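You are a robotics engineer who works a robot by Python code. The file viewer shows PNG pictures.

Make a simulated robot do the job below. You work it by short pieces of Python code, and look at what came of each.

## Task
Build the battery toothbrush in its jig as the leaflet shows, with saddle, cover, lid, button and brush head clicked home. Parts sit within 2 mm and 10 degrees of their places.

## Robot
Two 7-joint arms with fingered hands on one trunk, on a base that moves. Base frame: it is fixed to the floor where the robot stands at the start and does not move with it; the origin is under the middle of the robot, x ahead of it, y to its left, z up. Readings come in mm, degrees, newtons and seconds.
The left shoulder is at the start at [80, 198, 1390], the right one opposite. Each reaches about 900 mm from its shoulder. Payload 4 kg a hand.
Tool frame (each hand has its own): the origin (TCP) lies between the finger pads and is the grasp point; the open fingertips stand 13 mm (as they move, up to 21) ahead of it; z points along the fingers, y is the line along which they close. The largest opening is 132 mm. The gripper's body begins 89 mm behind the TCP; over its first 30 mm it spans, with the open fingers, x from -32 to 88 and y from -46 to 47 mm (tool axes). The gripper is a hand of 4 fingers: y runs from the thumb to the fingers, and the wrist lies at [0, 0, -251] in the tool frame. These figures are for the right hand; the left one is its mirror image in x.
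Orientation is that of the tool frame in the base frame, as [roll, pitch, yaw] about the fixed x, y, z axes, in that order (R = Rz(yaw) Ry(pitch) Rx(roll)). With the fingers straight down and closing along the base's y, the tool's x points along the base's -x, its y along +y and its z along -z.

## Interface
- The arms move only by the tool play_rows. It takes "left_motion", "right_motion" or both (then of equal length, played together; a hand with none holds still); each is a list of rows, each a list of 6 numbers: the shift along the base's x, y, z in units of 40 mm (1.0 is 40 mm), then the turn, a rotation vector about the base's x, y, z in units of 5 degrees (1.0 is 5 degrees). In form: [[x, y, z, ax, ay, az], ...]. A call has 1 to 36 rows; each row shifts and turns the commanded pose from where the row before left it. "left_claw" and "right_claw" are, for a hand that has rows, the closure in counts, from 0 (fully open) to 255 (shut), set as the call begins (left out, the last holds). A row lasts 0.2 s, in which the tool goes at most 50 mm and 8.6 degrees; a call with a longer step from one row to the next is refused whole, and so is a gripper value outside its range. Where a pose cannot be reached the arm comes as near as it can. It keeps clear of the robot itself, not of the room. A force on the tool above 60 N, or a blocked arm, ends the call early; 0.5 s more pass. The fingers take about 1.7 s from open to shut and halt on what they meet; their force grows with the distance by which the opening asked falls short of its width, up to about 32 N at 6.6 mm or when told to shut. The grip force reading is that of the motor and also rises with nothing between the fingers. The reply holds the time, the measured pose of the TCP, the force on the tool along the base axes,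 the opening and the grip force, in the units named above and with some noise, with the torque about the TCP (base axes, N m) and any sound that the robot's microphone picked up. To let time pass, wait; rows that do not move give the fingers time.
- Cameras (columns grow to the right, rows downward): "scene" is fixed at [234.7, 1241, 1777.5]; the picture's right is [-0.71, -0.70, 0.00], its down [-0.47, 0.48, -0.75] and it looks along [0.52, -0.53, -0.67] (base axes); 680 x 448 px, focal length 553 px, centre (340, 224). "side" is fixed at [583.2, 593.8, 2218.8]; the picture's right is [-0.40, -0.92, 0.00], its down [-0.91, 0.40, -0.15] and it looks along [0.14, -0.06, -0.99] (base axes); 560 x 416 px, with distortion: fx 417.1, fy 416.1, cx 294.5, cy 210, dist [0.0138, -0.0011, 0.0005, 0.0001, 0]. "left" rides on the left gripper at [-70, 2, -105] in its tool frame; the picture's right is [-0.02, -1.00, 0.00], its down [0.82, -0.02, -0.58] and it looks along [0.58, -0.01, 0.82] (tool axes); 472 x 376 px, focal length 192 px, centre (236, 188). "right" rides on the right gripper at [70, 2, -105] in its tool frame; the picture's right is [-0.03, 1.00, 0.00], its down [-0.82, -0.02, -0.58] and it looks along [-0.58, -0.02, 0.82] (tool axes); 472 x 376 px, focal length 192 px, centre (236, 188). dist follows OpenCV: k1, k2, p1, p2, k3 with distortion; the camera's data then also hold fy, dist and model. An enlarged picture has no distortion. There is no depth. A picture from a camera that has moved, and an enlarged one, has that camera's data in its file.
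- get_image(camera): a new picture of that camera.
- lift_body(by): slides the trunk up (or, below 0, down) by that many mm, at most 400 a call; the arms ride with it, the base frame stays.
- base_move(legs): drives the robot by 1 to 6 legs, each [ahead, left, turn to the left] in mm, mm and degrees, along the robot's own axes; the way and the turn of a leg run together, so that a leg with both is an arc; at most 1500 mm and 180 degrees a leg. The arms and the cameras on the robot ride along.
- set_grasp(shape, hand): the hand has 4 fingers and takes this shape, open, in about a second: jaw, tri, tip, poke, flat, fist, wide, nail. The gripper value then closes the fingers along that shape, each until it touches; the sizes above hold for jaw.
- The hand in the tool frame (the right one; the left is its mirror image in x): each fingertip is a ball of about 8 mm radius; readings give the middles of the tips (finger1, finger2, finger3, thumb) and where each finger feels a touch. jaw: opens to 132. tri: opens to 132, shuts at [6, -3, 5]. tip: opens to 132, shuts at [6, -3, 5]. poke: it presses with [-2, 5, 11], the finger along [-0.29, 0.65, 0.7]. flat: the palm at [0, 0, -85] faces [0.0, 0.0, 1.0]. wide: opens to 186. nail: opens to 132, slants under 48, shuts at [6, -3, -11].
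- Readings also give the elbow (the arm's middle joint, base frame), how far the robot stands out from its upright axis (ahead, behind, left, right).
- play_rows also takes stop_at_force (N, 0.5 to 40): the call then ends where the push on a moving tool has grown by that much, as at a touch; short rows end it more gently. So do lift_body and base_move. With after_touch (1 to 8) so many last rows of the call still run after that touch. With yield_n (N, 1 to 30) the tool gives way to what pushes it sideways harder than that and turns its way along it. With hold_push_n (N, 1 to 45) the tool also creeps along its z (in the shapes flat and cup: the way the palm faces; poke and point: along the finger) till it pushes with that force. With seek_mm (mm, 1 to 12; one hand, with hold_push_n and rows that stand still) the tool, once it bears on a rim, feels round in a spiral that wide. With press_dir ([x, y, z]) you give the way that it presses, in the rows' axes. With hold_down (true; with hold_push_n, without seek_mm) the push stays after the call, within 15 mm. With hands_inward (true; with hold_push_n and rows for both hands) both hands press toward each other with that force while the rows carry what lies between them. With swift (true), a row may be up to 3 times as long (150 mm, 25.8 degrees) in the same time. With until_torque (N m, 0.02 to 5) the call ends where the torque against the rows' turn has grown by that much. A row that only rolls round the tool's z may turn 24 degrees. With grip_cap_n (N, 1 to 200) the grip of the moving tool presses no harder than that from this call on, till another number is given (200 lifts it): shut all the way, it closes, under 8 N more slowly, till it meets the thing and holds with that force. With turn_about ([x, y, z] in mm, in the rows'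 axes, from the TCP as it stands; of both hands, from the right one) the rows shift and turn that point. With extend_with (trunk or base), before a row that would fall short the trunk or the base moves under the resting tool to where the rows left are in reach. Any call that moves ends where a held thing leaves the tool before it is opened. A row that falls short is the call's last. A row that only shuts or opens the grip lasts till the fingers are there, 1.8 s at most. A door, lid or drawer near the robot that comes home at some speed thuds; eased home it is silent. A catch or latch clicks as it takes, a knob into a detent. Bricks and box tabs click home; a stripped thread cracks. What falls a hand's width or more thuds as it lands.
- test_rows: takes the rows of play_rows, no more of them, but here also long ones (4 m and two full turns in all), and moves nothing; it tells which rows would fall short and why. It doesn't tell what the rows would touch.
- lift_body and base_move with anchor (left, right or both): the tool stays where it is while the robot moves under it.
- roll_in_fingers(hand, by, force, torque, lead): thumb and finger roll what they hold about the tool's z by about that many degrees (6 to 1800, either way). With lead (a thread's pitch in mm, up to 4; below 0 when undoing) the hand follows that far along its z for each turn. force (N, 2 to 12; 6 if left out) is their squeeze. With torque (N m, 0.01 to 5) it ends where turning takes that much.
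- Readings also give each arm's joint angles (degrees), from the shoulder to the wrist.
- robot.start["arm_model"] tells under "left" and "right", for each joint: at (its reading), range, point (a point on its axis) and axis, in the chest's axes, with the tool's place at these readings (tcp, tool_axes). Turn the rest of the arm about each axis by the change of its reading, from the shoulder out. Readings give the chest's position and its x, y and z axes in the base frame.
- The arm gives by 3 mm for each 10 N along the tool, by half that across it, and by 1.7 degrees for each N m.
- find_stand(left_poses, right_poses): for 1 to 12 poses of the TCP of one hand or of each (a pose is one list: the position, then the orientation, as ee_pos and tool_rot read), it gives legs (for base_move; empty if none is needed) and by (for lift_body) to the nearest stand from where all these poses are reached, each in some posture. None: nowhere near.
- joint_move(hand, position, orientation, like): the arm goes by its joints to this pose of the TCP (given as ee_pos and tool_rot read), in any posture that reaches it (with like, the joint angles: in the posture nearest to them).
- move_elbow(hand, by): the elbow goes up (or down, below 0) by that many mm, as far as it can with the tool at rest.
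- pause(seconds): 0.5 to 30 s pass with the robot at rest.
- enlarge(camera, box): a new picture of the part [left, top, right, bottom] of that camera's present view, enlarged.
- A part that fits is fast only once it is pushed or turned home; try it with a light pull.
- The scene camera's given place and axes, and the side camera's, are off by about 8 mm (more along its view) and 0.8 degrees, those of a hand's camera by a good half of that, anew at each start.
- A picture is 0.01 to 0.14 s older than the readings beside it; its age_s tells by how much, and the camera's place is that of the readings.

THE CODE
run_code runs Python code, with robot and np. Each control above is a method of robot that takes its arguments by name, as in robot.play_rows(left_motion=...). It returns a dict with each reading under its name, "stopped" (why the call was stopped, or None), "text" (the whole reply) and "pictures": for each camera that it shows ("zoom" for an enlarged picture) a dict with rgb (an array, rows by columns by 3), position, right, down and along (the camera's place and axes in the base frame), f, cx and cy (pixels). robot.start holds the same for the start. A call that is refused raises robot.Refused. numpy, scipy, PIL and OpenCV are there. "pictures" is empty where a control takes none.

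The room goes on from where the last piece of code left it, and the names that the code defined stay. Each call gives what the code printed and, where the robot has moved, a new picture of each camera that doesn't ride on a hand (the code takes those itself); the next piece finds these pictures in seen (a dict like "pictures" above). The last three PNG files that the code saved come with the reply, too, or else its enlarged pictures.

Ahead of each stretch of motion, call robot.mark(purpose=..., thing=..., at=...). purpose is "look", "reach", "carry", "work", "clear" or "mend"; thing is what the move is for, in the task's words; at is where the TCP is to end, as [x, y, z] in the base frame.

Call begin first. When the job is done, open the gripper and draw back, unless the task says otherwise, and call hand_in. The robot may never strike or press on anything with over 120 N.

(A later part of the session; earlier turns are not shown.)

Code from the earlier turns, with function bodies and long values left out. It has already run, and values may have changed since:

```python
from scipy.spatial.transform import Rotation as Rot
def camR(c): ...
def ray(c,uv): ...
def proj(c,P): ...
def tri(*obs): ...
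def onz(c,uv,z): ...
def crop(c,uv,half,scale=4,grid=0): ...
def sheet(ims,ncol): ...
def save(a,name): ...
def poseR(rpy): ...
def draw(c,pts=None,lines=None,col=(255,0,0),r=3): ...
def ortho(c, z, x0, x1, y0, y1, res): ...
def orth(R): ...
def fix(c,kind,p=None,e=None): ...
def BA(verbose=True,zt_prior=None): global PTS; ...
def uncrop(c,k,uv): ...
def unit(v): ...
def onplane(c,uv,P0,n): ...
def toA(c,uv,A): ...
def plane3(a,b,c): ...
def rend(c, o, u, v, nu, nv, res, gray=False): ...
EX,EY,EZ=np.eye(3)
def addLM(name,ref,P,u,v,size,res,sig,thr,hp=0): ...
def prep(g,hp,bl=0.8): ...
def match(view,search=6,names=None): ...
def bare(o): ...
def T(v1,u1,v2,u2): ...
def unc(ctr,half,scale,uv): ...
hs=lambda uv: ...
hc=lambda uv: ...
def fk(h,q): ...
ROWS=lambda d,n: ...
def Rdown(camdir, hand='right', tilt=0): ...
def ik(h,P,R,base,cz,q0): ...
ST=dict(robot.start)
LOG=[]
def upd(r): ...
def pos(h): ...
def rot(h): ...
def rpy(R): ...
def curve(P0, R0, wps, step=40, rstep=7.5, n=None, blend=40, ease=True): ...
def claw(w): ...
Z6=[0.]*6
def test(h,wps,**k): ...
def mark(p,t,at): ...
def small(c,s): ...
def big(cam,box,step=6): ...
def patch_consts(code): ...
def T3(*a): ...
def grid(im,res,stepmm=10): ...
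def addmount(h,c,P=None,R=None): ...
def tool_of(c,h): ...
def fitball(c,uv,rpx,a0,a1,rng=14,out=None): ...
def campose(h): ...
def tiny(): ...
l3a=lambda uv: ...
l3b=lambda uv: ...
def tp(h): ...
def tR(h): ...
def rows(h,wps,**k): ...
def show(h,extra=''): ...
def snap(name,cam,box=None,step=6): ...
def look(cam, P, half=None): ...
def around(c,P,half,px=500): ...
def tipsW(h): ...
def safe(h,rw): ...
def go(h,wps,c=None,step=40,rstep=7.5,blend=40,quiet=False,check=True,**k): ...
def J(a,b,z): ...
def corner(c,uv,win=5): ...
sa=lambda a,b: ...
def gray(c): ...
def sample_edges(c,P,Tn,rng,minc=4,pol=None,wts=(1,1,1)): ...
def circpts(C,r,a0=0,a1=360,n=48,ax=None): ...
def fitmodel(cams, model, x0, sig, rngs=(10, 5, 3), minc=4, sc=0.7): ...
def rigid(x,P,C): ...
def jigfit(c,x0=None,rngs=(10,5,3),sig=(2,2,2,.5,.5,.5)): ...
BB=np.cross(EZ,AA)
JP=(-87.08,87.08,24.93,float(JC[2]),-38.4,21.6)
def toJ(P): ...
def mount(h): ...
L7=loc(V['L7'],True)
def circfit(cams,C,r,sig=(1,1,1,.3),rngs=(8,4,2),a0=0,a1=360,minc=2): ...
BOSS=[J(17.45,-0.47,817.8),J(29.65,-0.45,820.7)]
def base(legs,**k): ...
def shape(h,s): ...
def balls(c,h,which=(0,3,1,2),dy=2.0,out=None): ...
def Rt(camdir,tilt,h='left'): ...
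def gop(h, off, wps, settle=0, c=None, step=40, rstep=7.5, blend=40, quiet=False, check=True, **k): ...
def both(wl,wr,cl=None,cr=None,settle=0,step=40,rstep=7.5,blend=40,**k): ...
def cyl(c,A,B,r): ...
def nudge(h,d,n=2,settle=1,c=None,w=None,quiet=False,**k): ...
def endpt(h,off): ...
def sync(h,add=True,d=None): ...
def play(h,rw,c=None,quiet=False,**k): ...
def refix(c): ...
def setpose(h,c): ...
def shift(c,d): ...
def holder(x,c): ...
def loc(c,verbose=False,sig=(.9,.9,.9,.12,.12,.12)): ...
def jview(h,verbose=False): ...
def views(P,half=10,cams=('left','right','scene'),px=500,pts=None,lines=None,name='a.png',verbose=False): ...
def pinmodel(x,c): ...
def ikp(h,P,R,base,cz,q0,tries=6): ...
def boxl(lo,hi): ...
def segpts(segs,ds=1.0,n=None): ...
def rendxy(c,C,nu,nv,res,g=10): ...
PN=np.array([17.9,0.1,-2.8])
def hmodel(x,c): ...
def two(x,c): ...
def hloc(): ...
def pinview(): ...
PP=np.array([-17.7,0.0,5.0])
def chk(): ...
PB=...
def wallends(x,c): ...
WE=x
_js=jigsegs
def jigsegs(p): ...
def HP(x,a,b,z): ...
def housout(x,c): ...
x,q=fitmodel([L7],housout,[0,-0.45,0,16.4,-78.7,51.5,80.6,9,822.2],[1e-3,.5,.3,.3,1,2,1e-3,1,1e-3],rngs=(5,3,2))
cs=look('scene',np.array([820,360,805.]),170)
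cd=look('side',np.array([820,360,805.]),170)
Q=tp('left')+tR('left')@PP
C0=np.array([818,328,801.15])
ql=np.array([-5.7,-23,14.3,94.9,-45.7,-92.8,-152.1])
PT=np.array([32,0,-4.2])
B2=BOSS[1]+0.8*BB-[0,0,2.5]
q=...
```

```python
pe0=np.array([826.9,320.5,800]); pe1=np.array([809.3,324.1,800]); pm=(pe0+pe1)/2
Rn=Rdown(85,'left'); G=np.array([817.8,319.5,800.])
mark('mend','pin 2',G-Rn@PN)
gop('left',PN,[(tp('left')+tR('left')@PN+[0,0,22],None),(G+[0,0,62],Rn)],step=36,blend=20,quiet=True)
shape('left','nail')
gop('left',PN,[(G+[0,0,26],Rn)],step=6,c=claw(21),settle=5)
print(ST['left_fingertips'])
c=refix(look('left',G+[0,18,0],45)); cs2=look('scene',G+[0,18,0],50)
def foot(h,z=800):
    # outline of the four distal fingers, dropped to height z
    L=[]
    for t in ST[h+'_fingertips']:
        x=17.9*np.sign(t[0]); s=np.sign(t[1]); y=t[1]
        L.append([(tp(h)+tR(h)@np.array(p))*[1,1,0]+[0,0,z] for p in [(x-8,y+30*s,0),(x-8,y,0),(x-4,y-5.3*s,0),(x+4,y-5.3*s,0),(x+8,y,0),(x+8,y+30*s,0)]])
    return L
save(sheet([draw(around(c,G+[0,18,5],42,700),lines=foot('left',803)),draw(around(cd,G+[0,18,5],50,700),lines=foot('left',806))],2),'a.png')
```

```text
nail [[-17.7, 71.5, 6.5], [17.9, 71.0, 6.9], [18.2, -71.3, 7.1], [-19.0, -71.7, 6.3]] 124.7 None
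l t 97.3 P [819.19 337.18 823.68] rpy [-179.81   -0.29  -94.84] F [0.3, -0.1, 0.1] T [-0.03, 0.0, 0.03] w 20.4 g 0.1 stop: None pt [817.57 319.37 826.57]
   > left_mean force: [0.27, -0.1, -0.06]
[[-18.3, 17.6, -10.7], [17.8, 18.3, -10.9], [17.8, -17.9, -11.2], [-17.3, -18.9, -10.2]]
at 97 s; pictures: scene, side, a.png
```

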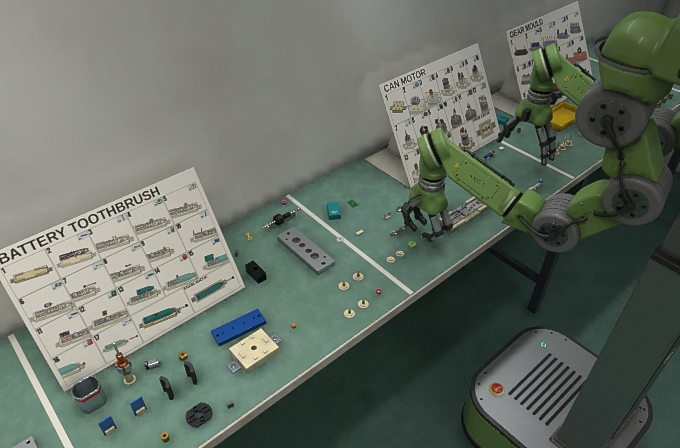

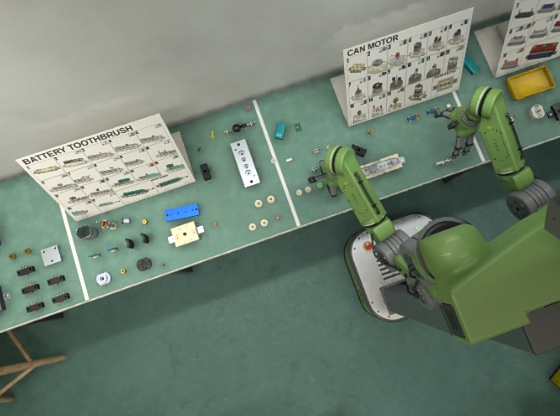

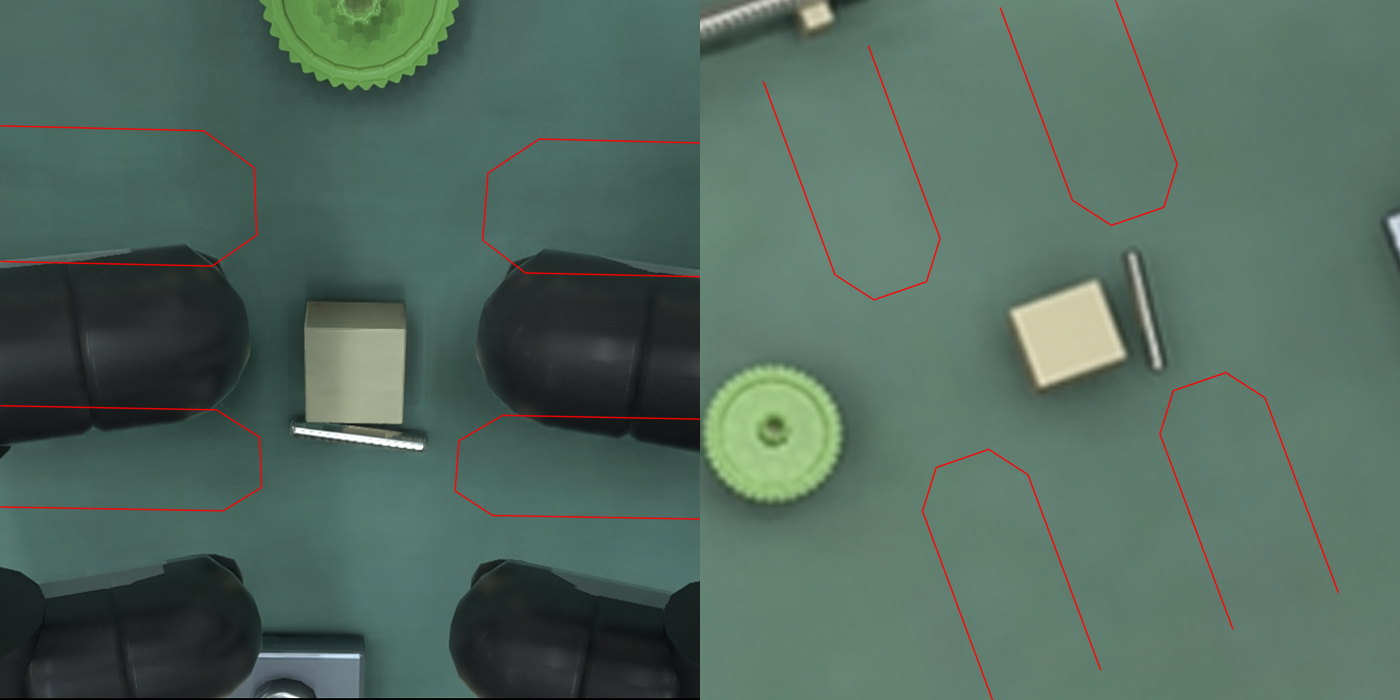

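```python
PN=np.array([17.9,0.1,-2.8]); Rn=Rdown(79,'left'); G=np.array([818.1,322.2,800.])
gop('left',PN,[(G+[0,0,14],Rn),(G+[0,0,1.0],Rn)],step=8,blend=4,check=False,quiet=True)
play('left',[Z6]*3,hold_push_n=2.5)
play('left',[Z6]*3,c=255,grip_cap_n=4,hold_push_n=2.5); print(ST['left_fingertips'])
Q=tp('left')+tR('left')@PN
c=refix(look('left',Q,22)); ims=[around(c,Q,22,500)]
nudge('left',(0,0,10),3,0); print(ST['left_fingertips'])
Q=tp('left')+tR('left')@PN
c=refix(look('left',Q,22)); ims+=[around(c,Q,22,500),around(look('scene',Q),Q,35,500)]
save(sheet(ims,3),'a.png')
```

```text
l t 99.9 P [822.56 340.11 797.  ] rpy [ 179.67    0.25 -101.31] F [0.1, 1.3, 3.3] T [-0.05, 0.01, -0.01] w 21.3 g 0.1 stop: None 
   > left_mean force: [0.0, 0.37, 0.57]
   > left_touch: [-, [19.4, 15.6, -2.3], [19.8, -17.2, -2.9], [-17.6, -18.5, -3.4]]
l t 101.0 P [822.97 339.71 796.93] rpy [ 179.7     0.2  -101.32] F [0.7, -0.4, 3.4] T [0.01, 0.02, -0.03] w 7.5 g 0.0 stop: None 
   > left_mean force: [0.36, 0.04, 2.94]
   > left_touch: [[-17.9, 4.6, -4.7], [17.4, 14.7, -2.4], [18.4, -14.0, -3.9], [-18.4, -8.9, -3.7]]
[[-17.9, 7.2, -10.9], [17.2, 14.7, -11.1], [17.5, -14.5, -10.9], [-18.1, -9.6, -11.1]]
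l t 102.1 P [822.31 340.32 805.98] rpy [ 179.55    0.19 -101.26] F [0.0, -1.0, -1.0] T [-0.05, 0.01, 0.02] w 0.2 g 3.9 stop: None 
[[-18.1, 7.2, -9.3], [18.0, 7.6, -10.8], [17.5, -6.0, -10.6], [-18.7, -6.7, -8.9]]
at 102 s; pictures: scene, side, a.png
```

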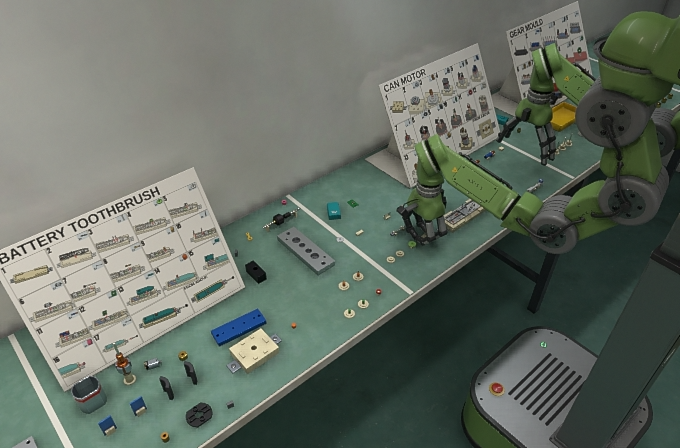

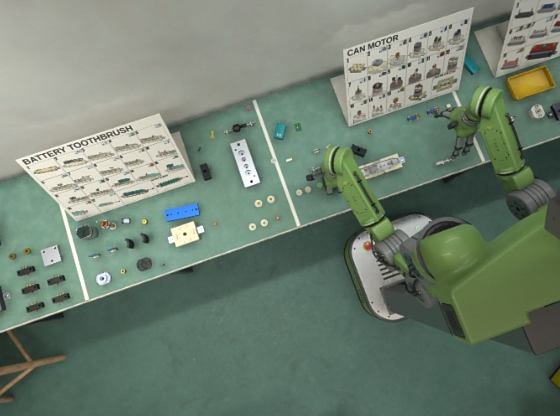

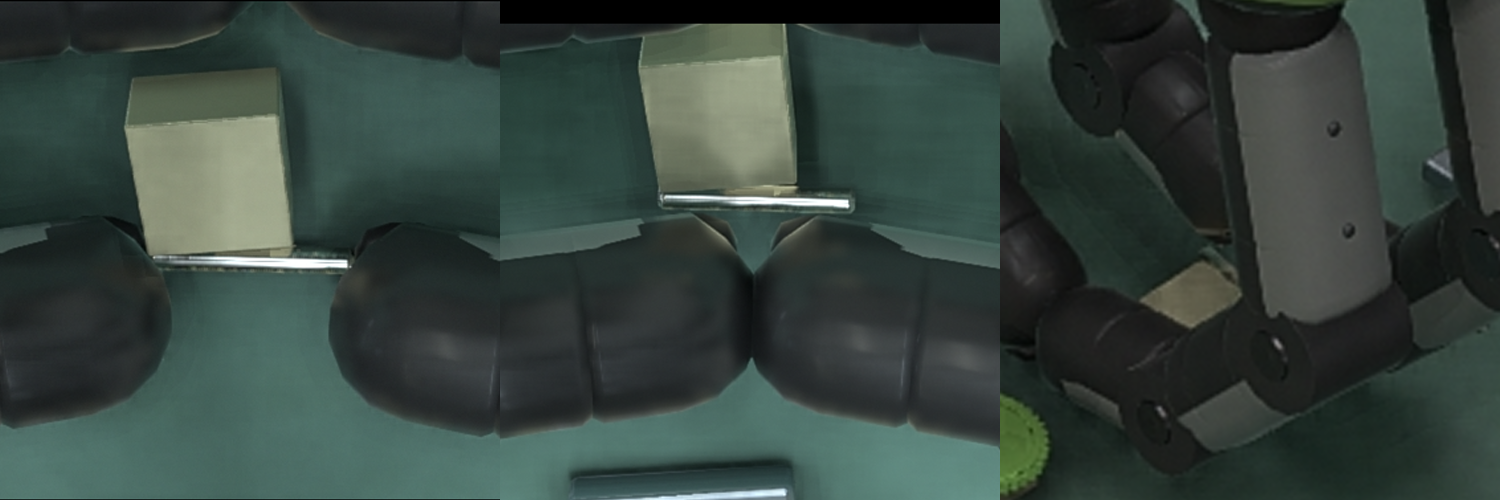

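```python
def shut(h,cap,push=None,maxit=5,n=3):
    k=dict(grip_cap_n=cap)
    if push: k['hold_push_n']=push
    for i in range(maxit):
        r=play(h,[Z6]*n if push else [Z6],c=255,quiet=True,**k)
        if ST[h+'_grip_force']>0.7*min(cap,25) or r['stopped']: break
    show(h,'(%d)'%i); print('   tips',ST[h+'_fingertips'])
play('left',[Z6]*2,c=claw(20),quiet=True)
gop('left',PN,[(G+[0,0,0.8],Rn)],step=5,check=False,quiet=True)
play('left',[Z6]*3,hold_push_n=2.5)
shut('left',4,2.5,n=6)
Q=tp('left')+tR('left')@PN
c=refix(look('left',Q,22)); ims=[around(c,Q,22,500)]
nudge('left',(0,0,10),3,0); print(ST['left_fingertips'])
Q=tp('left')+tR('left')@PN
c=refix(look('left',Q,22)); ims+=[around(c,Q,22,500)]
save(sheet(ims,2),'a.png')
```

```text
l t 105.3 P [821.68 339.28 797.34] rpy [-179.66    0.32 -100.85] F [-0.3, 0.3, 3.8] T [-0.02, 0.02, 0.02] w 19.6 g 0.0 stop: None 
   > left_mean force: [-0.61, -0.31, 2.47]
   > left_touch: [[-17.7, 18.5, -2.7], [19.0, 17.0, -3.7], [19.7, -16.3, -3.1], [-18.6, -18.2, -2.5]]
l t 107.4 P [821.36 339.56 797.78] rpy [-179.75    0.23 -100.86] F [-0.6, -0.3, 1.5] T [-0.03, 0.07, -0.01] w 4.3 g 4.1 stop: stopped in row 6 (left hand): the held thing left the tool; the commanded pose is now the measured one (0)
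   > left_mean force: [-0.18, -0.03, 2.8]
   > left_touch: [-, [17.3, 9.5, -3.8], [16.5, -10.4, -4.3], -]
   > stopped in row 6 (left hand): the held thing left the tool; the commanded pose is now the measured one
   tips [[-18.0, 5.3, -11.7], [17.3, 14.0, -11.1], [18.0, -15.3, -10.7], [-17.5, -8.2, -11.2]]
l t 108.3 P [821.54 339.33 808.02] rpy [-179.63    0.2  -100.8 ] F [-0.3, -0.1, 1.2] T [0.0, -0.01, 0.0] w 4.1 g 4.1 stop: None 
   > left_touch: [-, [16.0, 8.6, -3.0], [16.7, -8.8, -4.7], -]
[[-18.0, 5.3, -11.7], [17.3, 14.0, -11.1], [18.0, -15.3, -10.7], [-17.5, -8.2, -11.2]]
at 108 s; pictures: scene, side, a.png
```

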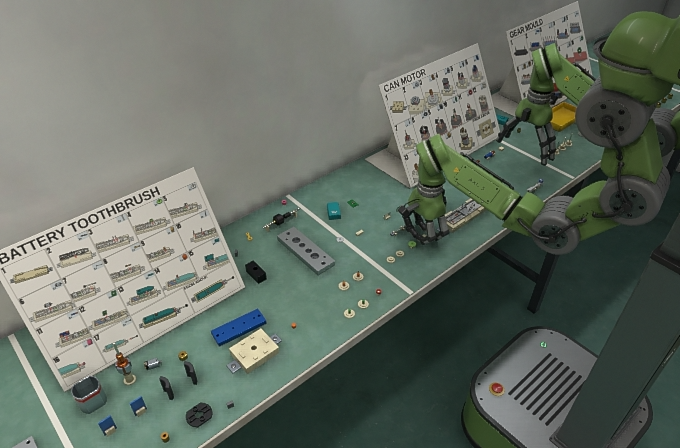

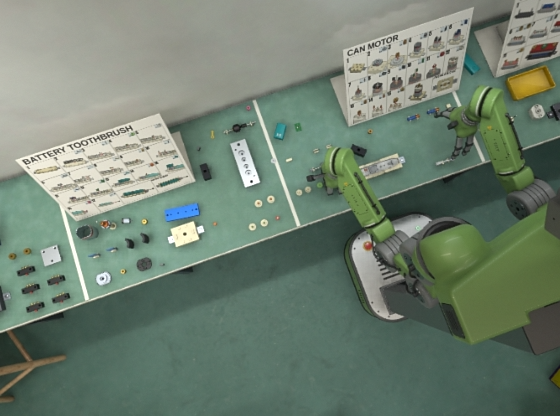

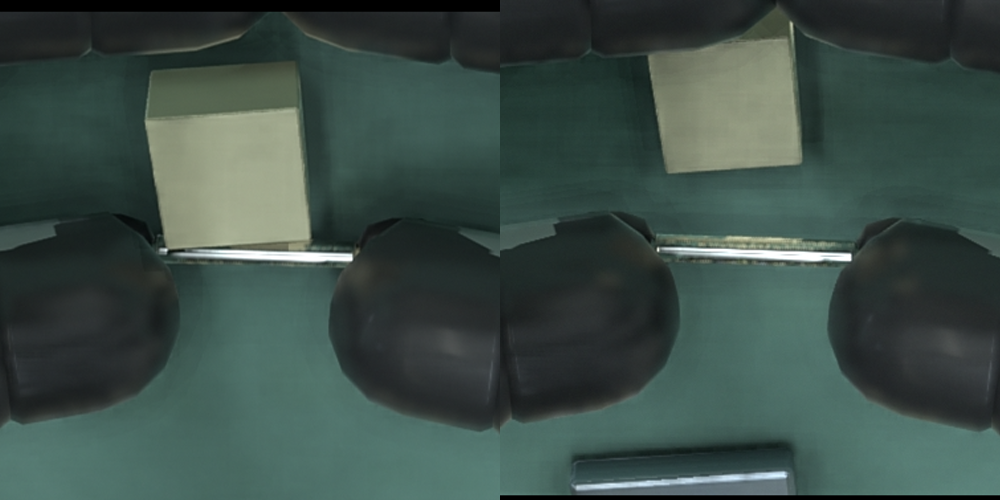

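```python
S=np.array([754.,330,800]); R0_=Rdown(79,'left'); R1_=Rdown(169,'left'); ax=R1_[:,0]
w=[(S+[0,0,11],R0_),(S,R0_),(S+[0,0,15],R0_),(S+[0,0,15]-4.5*ax,R1_),(S-4.5*ax,R1_),(S+[0,0,70],R1_)]
ok=safe('left',rows('left',[(P-R@PN,R) for P,R in w],step=40,rstep=8,blend=1)); print(ok)
if ok:
    mark('mend','pin 2',S-R0_@PN)
    gop('left',PN,[(S+[0,0,11],R0_),(S+[0,0,0.7],R0_)],step=12,blend=6,check=False,stop_at_force=3)
    play('left',[Z6]*2,c=claw(22))
    Q=tp('left')+tR('left')@PN
    c=refix(look('left',Q,25)); save(around(c,Q,25,500),'a.png')
```

```text
NOT IN REACH: left hand would fall short: row 18 (row 18: the arm would meet the robot's body; short by 11.0 mm and 0.0 degrees; the last pose is in reach with the trunk moved by 50.0 mm; with extend_with the robot looks for a place from which the rows are in reach)
False
at 108 s; pictures: scene, side
```

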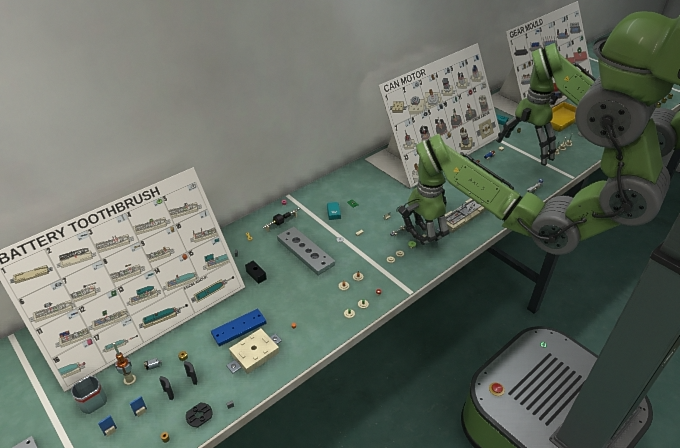

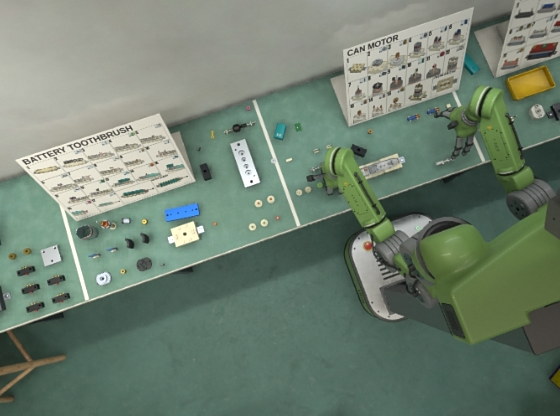

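```python
mark('mend','pin 2',S-R0_@PN)
gop('left',PN,[(S+[0,0,11],R0_),(S+[0,0,0.6],R0_)],step=12,blend=6,check=False,settle=1)
play('left',[Z6]*2,c=claw(22))
Q=tp('left')+tR('left')@PN
c=refix(look('left',Q,25)); save(sheet([around(c,Q,25,500),rendxy(c,[*S[:2],801.15],501,501,0.08,5)],2),'a.png')
```

```text
l t 111.2 P [757.24 348.21 797.45] rpy [ 179.76    0.04 -100.95] F [0.1, -1.3, 3.9] T [-0.11, 0.01, 0.04] w 4.4 g 5.0 stop: None pt [753.75 330.65 800.24]
   > left_touch: [-, [16.5, 9.7, -3.3], [16.6, -11.5, -4.9], -]
l t 112.7 P [756.68 348.59 797.24] rpy [ 179.76    0.14 -100.91] F [0.1, 0.2, 2.1] T [0.0, 0.04, -0.01] w 24.2 g 0.1 stop: None 
   > left_mean force: [-0.2, -0.22, 3.02]
   > left_touch: [-, [17.8, 16.7, -3.2], [19.7, -16.6, -3.6], [-17.2, -21.1, -3.3]]
at 113 s; pictures: scene, side, a.png
```

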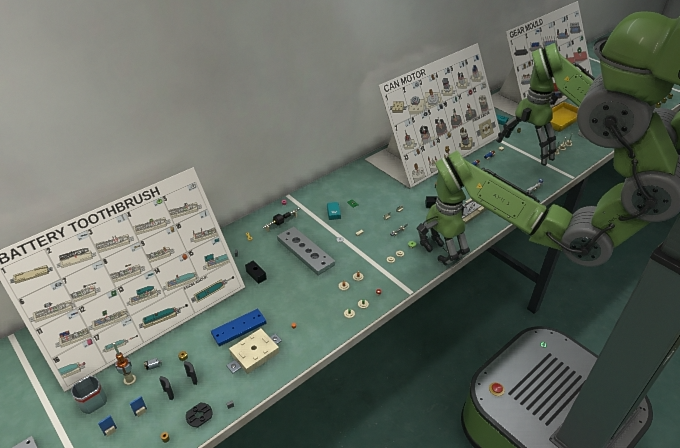

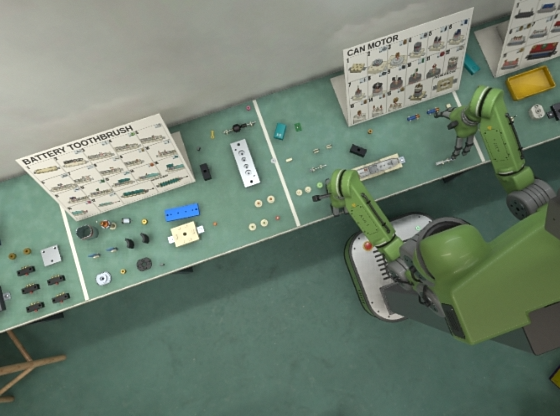

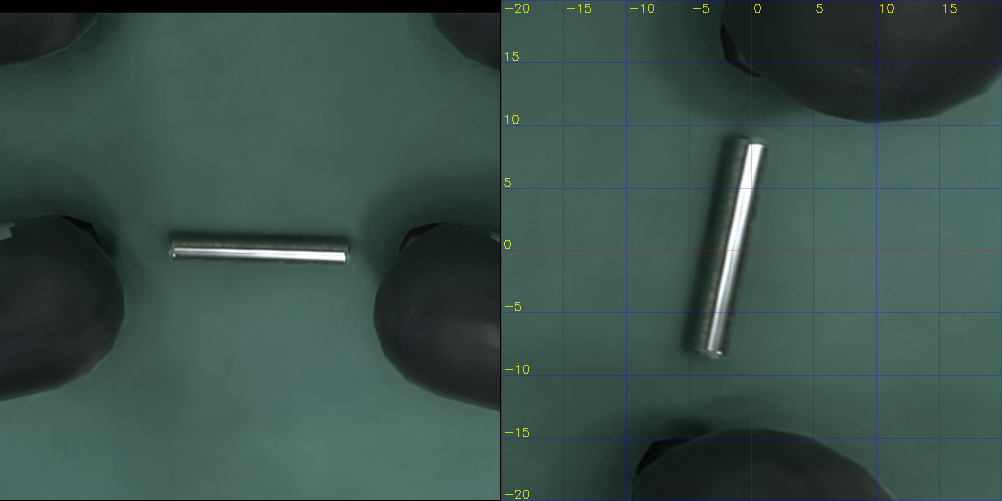

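```python
R1_=Rdown(169.4,'left'); ax=R1_[:,0]; PE=np.array([745.4,333.3,800]); G=PE+4.8*ax
mark('mend','pin 2',G-R1_@PN)
gop('left',PN,[(tp('left')+tR('left')@PN+[0,0,9],None),(G+[0,0,11],R1_),(G+[0,0,3.5],R1_)],step=14,rstep=8,blend=4,settle=1)
c=refix(look('left',G,22)); ims=[grid(rend(c,G+[0,0,1.15],ax,np.cross(EZ,ax),601,401,0.06),0.06,2)]
Q=tp('left')+tR('left')@PN; print('nail centre rel G',(Q-G)@ax,(Q-G)@np.cross(EZ,ax),Q[2])
save(sheet(ims,1),'a.png')
```

```text
l t 114.4 P [752.54 345.05 807.37] rpy [-179.93    0.03  -76.95] F [0.7, -0.3, 0.5] T [-0.03, -0.03, -0.01] w 22.9 g 0.1 stop: stopped in row 6 (right hand): the arm was blocked; the commanded pose is now the measured one pt [756.48 327.59 810.16]
   > the left upper arm leant on something, up to 42 N
   > hardest press of base, trunk or arm so far: 42 N
   > stops so far: 1
   > stopped in row 6 (right hand): the arm was blocked; the commanded pose is now the measured one
nail centre rel G 7.141297513030498 -3.5759901860287067 810.1589656232114
at 114 s; hardest press of base, trunk or arm so far: 42 N; pictures: scene, side, a.png
```

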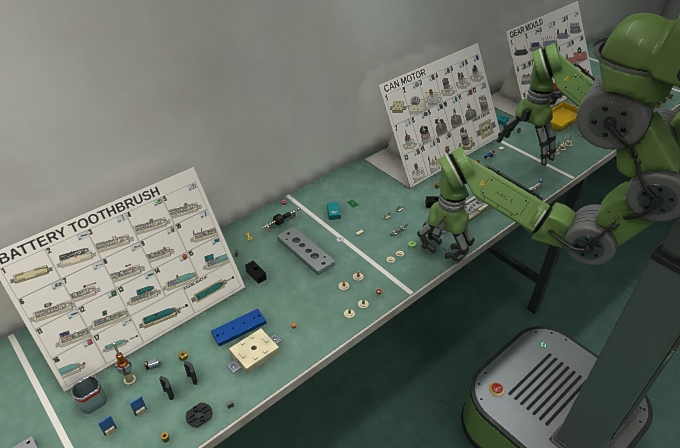

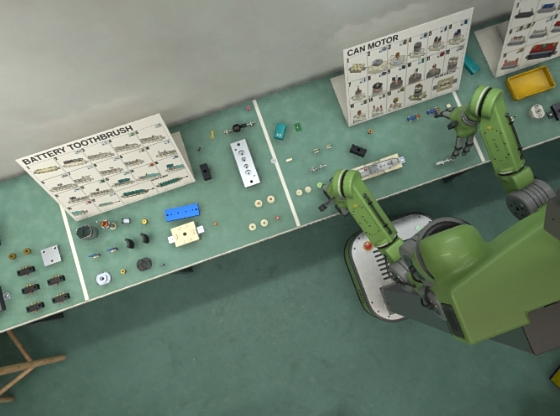

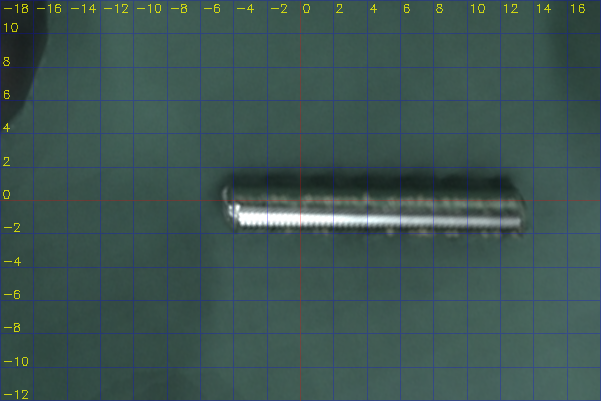

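```python
q=np.array(ST['left_joint angles']); print(q,fk('left',q)[2][2:4],ST['chest position'])
for l in LOG[-6:]:
    q=np.array(l['left_joint angles']); print(l['time'],q,fk('left',q)[2][2:4].round(0).tolist())
mark('mend','pin 2',tp('left'))
base([[-60,-20,0],[5,-195,0]],anchor='left')
show('left'); q=np.array(ST['left_joint angles']); print(q,fk('left',q)[2][2:4],ST['chest position'])
tiny()
```

```text
[  17.6  -43.4   55.9   93.6   50.  -134.5 -129.8] [[ -33.07  161.35 -121.81]
 [  35.5   183.1  -277.83]] [402.3, 96.4, 1287.5]
105.3 [  13.7  -27.4   50.3   83.    49.2 -133.5 -150.6] [[2.0, 178.0, -149.0], [98.0, 201.0, -289.0]]
107.4 [  13.8  -27.5   50.4   83.    49.3 -133.7 -150.5] [[2.0, 178.0, -149.0], [98.0, 201.0, -289.0]]
108.3 [  13.7  -28.3   52.5   83.    50.9 -135.9 -148.8] [[-0.0, 177.0, -148.0], [99.0, 202.0, -286.0]]
111.2 [  17.9  -39.5   50.8   94.1   49.3 -133.5 -154.8] [[-25.0, 163.0, -129.0], [41.0, 185.0, -287.0]]
112.7 [  17.9  -39.6   50.8   94.2   49.2 -133.6 -154.8] [[-25.0, 163.0, -129.0], [40.0, 184.0, -287.0]]
114.4 [  17.6  -43.4   55.9   93.6   50.  -134.5 -129.8] [[-33.0, 161.0, -122.0], [35.0, 183.0, -278.0]]
base [329.2, -110.1, -4.8] None L [751.38 346.44 805.96] R [ 713.98 -278.58  904.98]
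l t 120.3 P [751.38 346.44 805.96] rpy [179.77   0.05 -76.96] F [-0.7, -0.3, -0.3] T [0.0, 0.02, 0.01] w 22.9 g 0.1 stop: None 
   > the left upper arm leant on something, up to 40 N
   > hardest press of base, trunk or arm so far: 42 N
   > stops so far: 1
[  44.1   -6.1   45.7   65.5   49.  -133.1 -157.4] [[  64.2   183.84 -166.51]
 [ 161.31  277.76 -272.65]] [332.4, -112.3, 1287.4]
at 120 s; hardest press of base, trunk or arm so far: 42 N; pictures: scene, side, z.png
```

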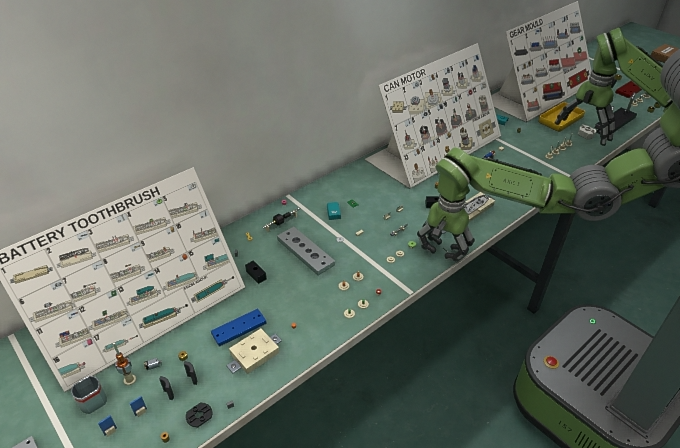

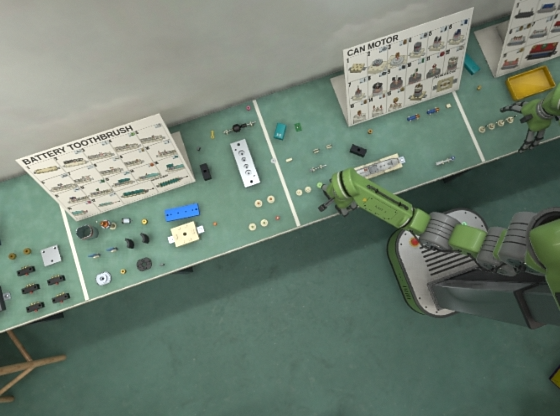

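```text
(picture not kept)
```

```python
G=G+0.2*ax-0.2*np.cross(EZ,ax)
gop('left',PN,[(G+[0,0,10],R1_),(G+[0,0,3.0],R1_)],step=14,rstep=8,blend=4,settle=1,c=claw(13))
c=refix(look('left',G,22)); ims=[grid(rend(c,G+[0,0,1.15],ax,np.cross(EZ,ax),601,401,0.06),0.06,2)]
Q=tp('left')+tR('left')@PN; print('nail centre rel G',(Q-G)@ax,(Q-G)@np.cross(EZ,ax),Q[2],ST['left_fingertips'])
save(sheet(ims,1),'a.png')
```

```text
l t 123.4 P [733.12 335.26 801.14] rpy [-179.96    0.09  -10.57] F [0.5, -0.3, -0.1] T [0.04, 0.0, 0.02] w 12.6 g 0.1 stop: None pt [750.7  331.88 803.91]
   > hardest press of base, trunk or arm so far: 42 N
   > stops so far: 1
nail centre rel G 0.46874027180313194 -0.22094069603155514 803.9112172186738 [[-17.7, 14.5, -11.0], [18.3, 14.9, -10.8], [18.7, -14.0, -11.1], [-18.2, -15.2, -10.5]]
at 123 s; hardest press of base, trunk or arm so far: 42 N; pictures: scene, side, a.png
```

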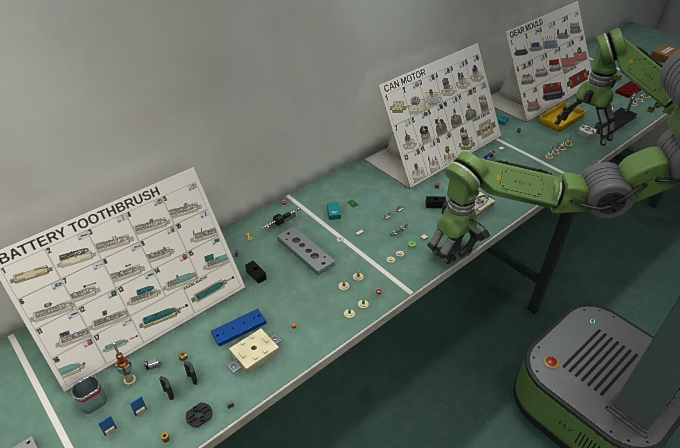

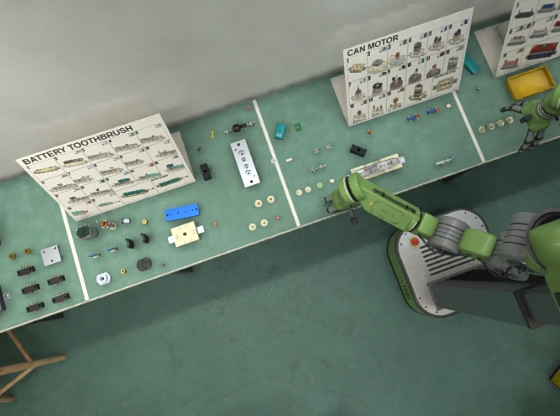

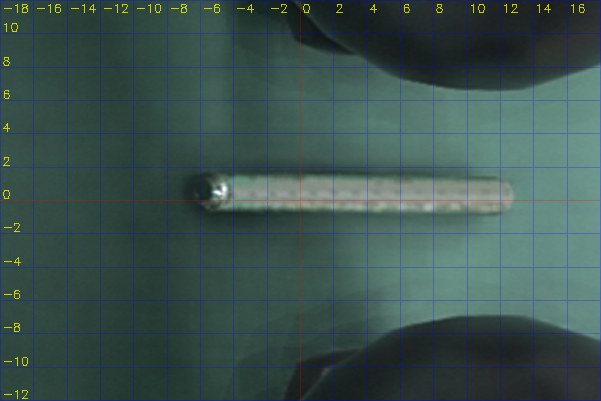

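```python
nudge('left',-1.5*ax+0.6*np.cross(EZ,ax)-[0,0,3.2],2,0,quiet=True)
play('left',[Z6]*3,hold_push_n=3,quiet=True)
shut('left',5,3,n=4)
nudge('left',(0,0,24),3,0); print(ST['left_fingertips'])
Q=tp('left')+tR('left')@PN
c=refix(look('left',Q,22)); ca=around(c,Q,14,600); cs2=look('scene',Q); cb=around(cs2,Q,25,600)
save(sheet([draw(ca,[Q]),draw(cb,[Q])],2),'a.png')
```

```text
l t 126.1 P [732.71 335.58 796.86] rpy [-179.94    0.01  -10.62] F [-0.4, -0.9, 3.1] T [0.0, -0.06, -0.03] w 0.0 g 5.2 stop: None (0)
   > left_mean force: [-0.23, -0.2, 3.95]
   > left_touch: [-, [16.1, 2.8, -3.9], [15.5, -2.3, -3.3], -]
   > hardest press of base, trunk or arm so far: 42 N
   > stops so far: 1
   tips [[-17.8, 5.8, -11.1], [17.7, 6.7, -10.9], [18.0, -5.6, -11.1], [-19.4, -6.9, -11.2]]
l t 127.1 P [732.3  335.63 820.41] rpy [-179.8     0.08  -10.59] F [0.6, -0.4, -0.8] T [-0.01, 0.0, -0.03] w 0.0 g 5.3 stop: None 
   > left_touch: [-, [16.1, 1.2, -3.7], [16.6, -0.6, -4.0], -]
   > hardest press of base, trunk or arm so far: 42 N
   > stops so far: 1
[[-17.8, 5.2, -11.5], [18.7, 6.0, -11.6], [18.0, -5.6, -11.1], [-19.4, -6.9, -11.2]]
at 127 s; hardest press of base, trunk or arm so far: 42 N; pictures: scene, side, a.png
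```

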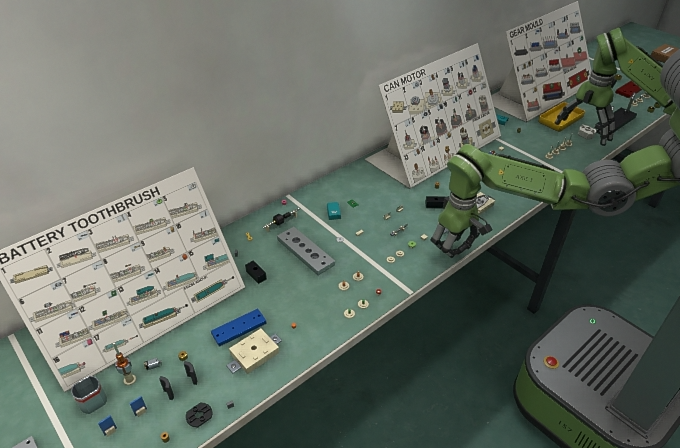

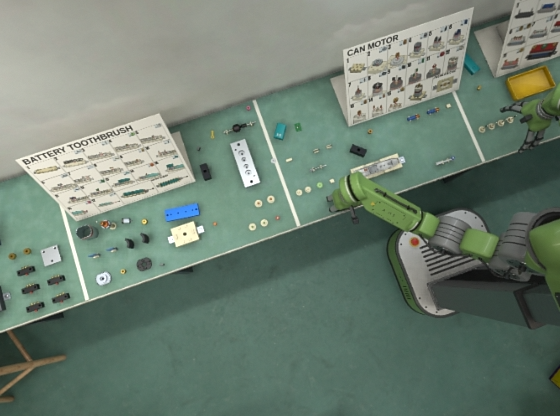

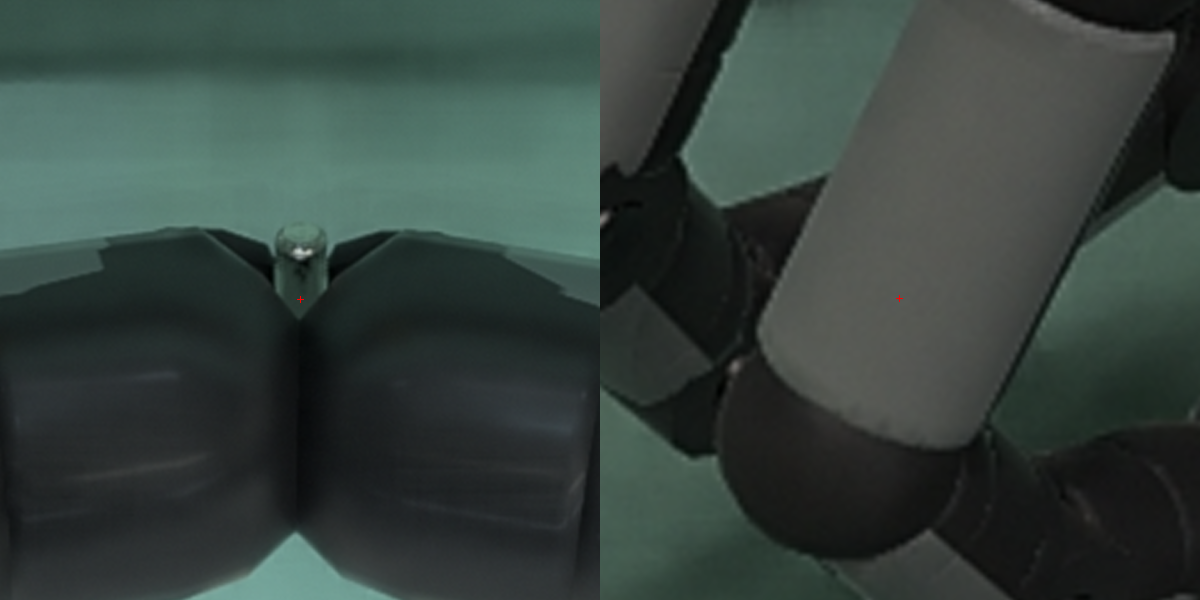

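```python
def show(h,extra=''):
    print(h[0],'t',ST['time'],'P',tp(h),'rpy',rpy(tR(h)),'F',ST[h+'_ft_force'],'T',ST[h+'_ft_torque'],'w',ST[h+'_width'],'g',ST[h+'_grip_force'],'stop:',ST['stopped'],extra)
    known=('time','left_','right_','trunk','robot x','stands','chest','left joints allow','right joints allow','stops so far','stopped in')
    for l in ST['text'].split('\n'):
        if l.startswith('hardest press') and ': 42 N' in l: continue
        if l.strip() and (not l.startswith(known) or (l.startswith(h) and ('touch' in l or 'mean' in l or 'feel' in l))): print('   >',l)
print('tab',T3('L3',l3b((1018,1003)),'C1',hc((979,165))),T3('L3',l3b((1015,917)),'C1',hc((1007,180))))
rear=onplane(ca,(302,238),tp('left')+tR('left')@[0,0,-4.0],tR('left')[:,2]); rear=tR('left').T@(rear-tp('left')); print(rear)
PT=rear+[18,0.1,0]; M2=BOSS[1]+0.85*BB
Rv=Rt(66,-79)
wps=[(np.array([775,300,865.]),Rdown(150,'left')),(M2+[0,50,60],Rt(105,-20)),(M2+[0,10,50],Rt(80,-55)),(M2+[0,0,32],Rv),(M2+[0,0,8],Rv)]
q=np.array(ST['left_joint angles'])
for P,R in wps:
    q,e,zz=ik('left',P-R@PT,R,ST['robot x, y, heading'],1288,q); print(q.round(0),round(e,1),fk('left',q)[2][2:4].round(0).tolist(),(P-R@PT+R@[0,0,-251]).round(0))
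print(safe('left',rows('left',[(P-R@PT,R) for P,R in wps],step=22,rstep=7,blend=14))); tiny()
```

```text
tab (array([1131.41,  276.98,  811.6 ]), [0.16, 0.16]) (array([1123.7 ,  277.01,  811.68]), [0.15, 0.15])
[13.25  0.05 -4.  ]
[  41.  -18.   66.   61.   55. -141. -101.] 0.0 [[39.0, 163.0, -160.0], [152.0, 261.0, -244.0]] [ 748.  316. 1112.]
[  14.  -18.   62.   69.   41. -151. -121.] 0.0 [[28.0, 184.0, -160.0], [167.0, 219.0, -254.0]] [ 808.  145. 1123.]
[ -12.  -24.   53.   74.  -10. -130. -140.] 0.0 [[11.0, 211.0, -153.0], [121.0, 187.0, -283.0]] [ 761.  -23. 1038.]
[ -24.  -27.   44.   69.  -40. -115. -137.] 0.0 [[7.0, 227.0, -149.0], [84.0, 194.0, -299.0]] [697. -68. 931.]
[ -24.  -25.   42.   65.  -41. -114. -133.] 0.0 [[12.0, 225.0, -152.0], [88.0, 192.0, -302.0]] [697. -68. 907.]
True
at 127 s; hardest press of base, trunk or arm so far: 42 N; pictures: scene, side, z.png
```

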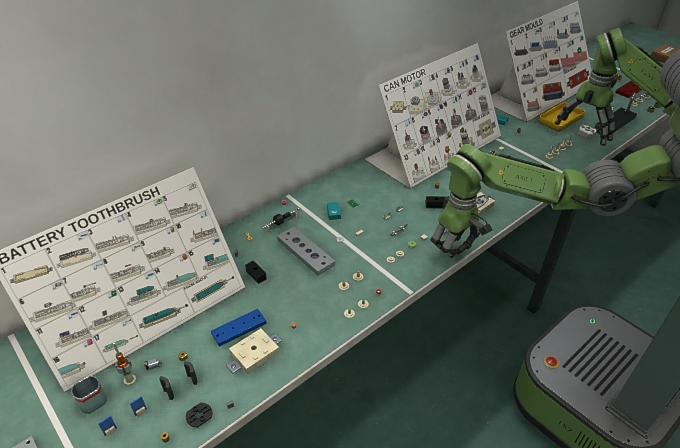

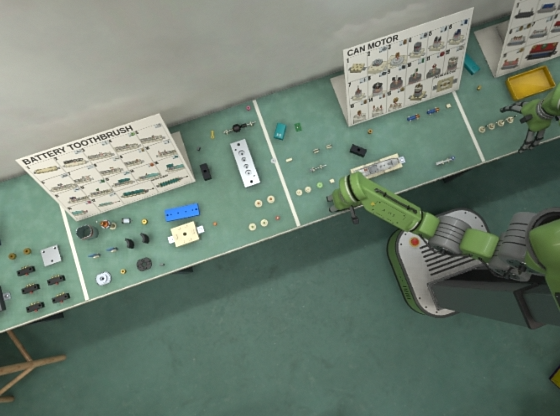

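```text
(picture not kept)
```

```python
mark('carry','pin 2',M2-Rv@PT)
gop('left',PT,wps,step=22,rstep=7,blend=14,settle=2,check=False)
print(ST['left_joint angles'])
E=tp('left')+tR('left')@PT; E0=tp('left')+tR('left')@rear
c=refix(look('left',J(10,0,818),70)); cs2=look('scene',E); 
save(sheet([draw(around(c,J(15,0,822),50,800),[E,E0,M2],lines=jigsegs(JP)),draw(around(cs2,E+[0,0,2],22,800),[E,E0,M2])],2),'a.png')
```

```text
l t 132.5 P [798.   157.3  858.83] rpy [ 179.97   78.86 -113.98] F [0.7, -0.7, 0.1] T [0.0, 0.0, -0.03] w 0.0 g 5.1 stop: None pt [793.82 148.26 828.95]
   > left_mean force: [0.36, 0.11, -0.21]
   > left_touch: [-, [17.7, 1.7, -3.4], [19.0, -0.8, -3.7], -]
[-23.8, -21.4, 33.0, 72.7, -40.7, -114.2, -135.8]
at 133 s; hardest press of base, trunk or arm so far: 42 N; pictures: scene, side, a.png
```

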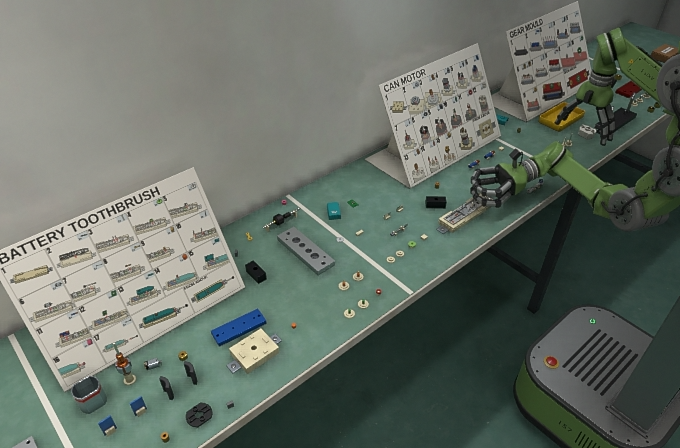

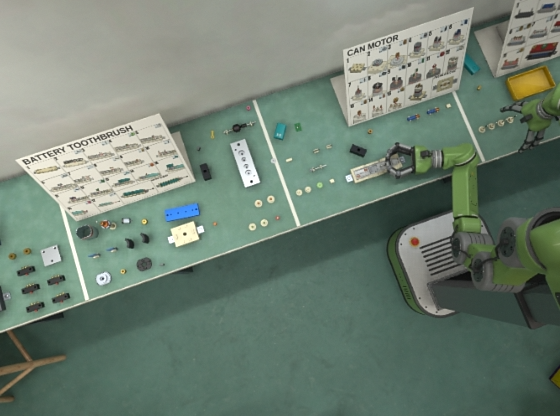

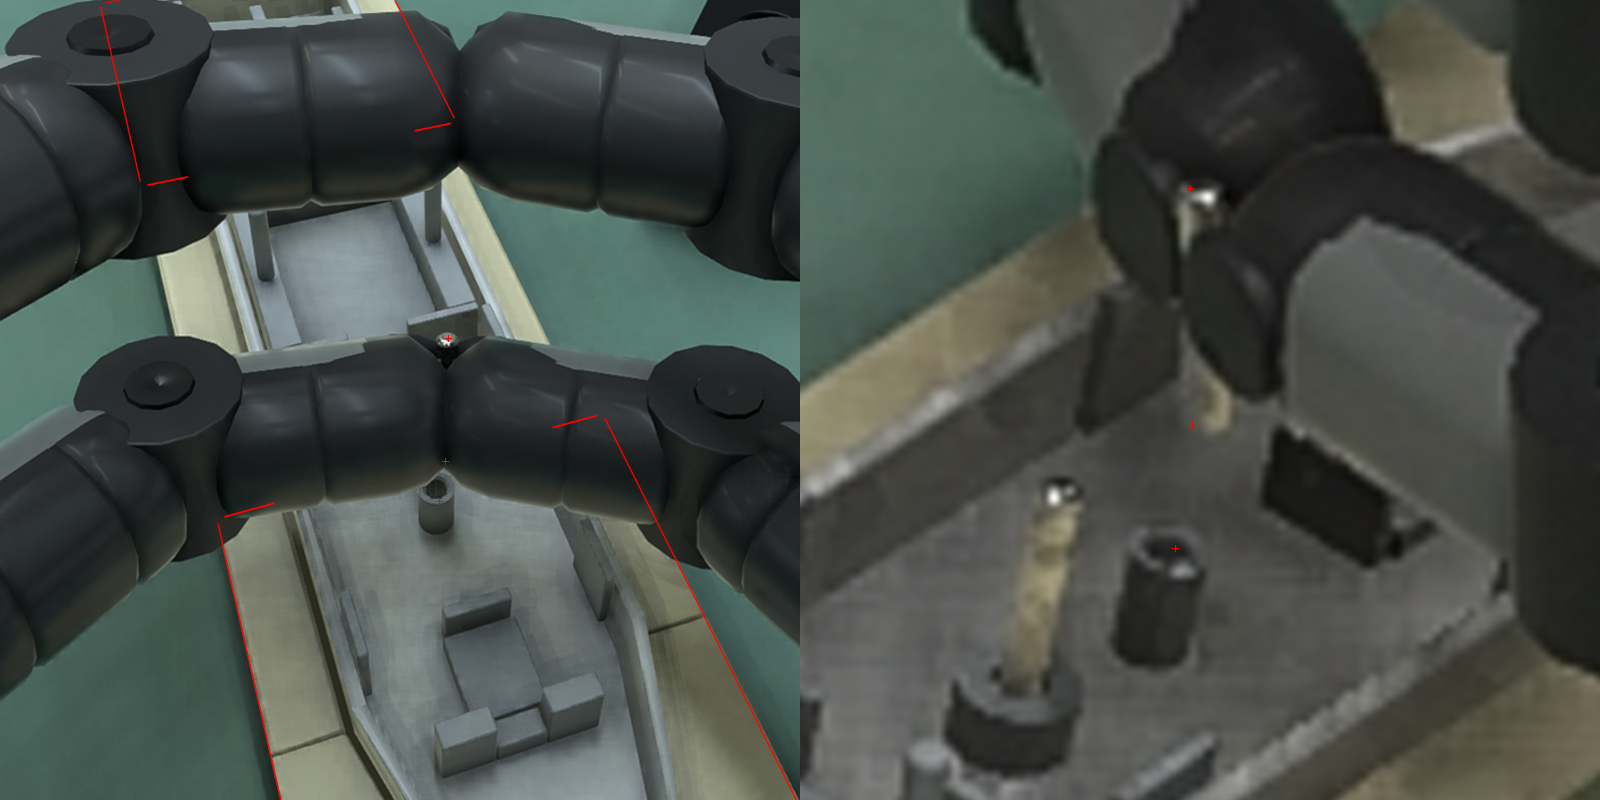

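```python
ha=around(c,J(15,0,822),50,800); sa_=around(cs2,E+[0,0,2],22,800)
cl=jview('left',True)
def rebase(cropc,full0,full1):
    # same crop, with the refined camera pose
    d=dict(cropc); 
    for k in('position','right','down','along'): d[k]=full1[k]
    return d
ha=rebase(ha,c,cl)
M2,e=tri((ha,(436,491)),(sa_,(365,550))); print('mouth',toJ(M2),e)
x,q=circfit([cl,cs2],M2,2.1,sig=(.5,.5,.5,.2),rngs=(3,2)); print(toJ(x[:3]),x[3],q)
top,e=tri((ha,(447,341)),(sa_,(403,191))); print('top',cl['tR'].T@(top-cl['tp']),e)
o,d=ray(sa_,(413,429)); ts=np.linspace(1400,1600,20001); pts_=o+ts[:,None]*d; dist=np.linalg.norm(pts_-top,axis=1)
tp0=top+18*cl['tR'][:,0]; k=np.argmin(np.abs(dist-18)+0.2*np.linalg.norm(pts_-tp0,axis=1)); tip=pts_[k]
print('tip',cl['tR'].T@(tip-cl['tp']),dist[k],'nominal',cl['tR'].T@(tp0-cl['tp']),proj(sa_,tp0))
g=around(cs2,tip,10,600); g['rgb']=np.clip(255*(g['rgb']/170.)**0.8,0,255).astype(np.uint8)
save(sheet([g,draw(g,lines=cyl(g,tp0,top,1.15)+[circpts(M2,2.1)[0]])],2),'a.png')
```

```text
loc left [ 0.17 -2.12  0.33  0.45  0.02  0.29] (173, 0.91, 0.14)
mouth [ 28.26   0.24 821.46] [0.08, 0.08]
[ 27.94   0.35 821.11] 1.8082705951025264 (66, 0.89, 0.44)
top [12.42  0.3  -5.65] [0.17, 0.17]
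tip [30.41  0.94 -5.91] 18.00189649075369 nominal [30.42  0.3  -5.65] [402.62 424.04]
at 133 s; hardest press of base, trunk or arm so far: 42 N; pictures: a.png
```

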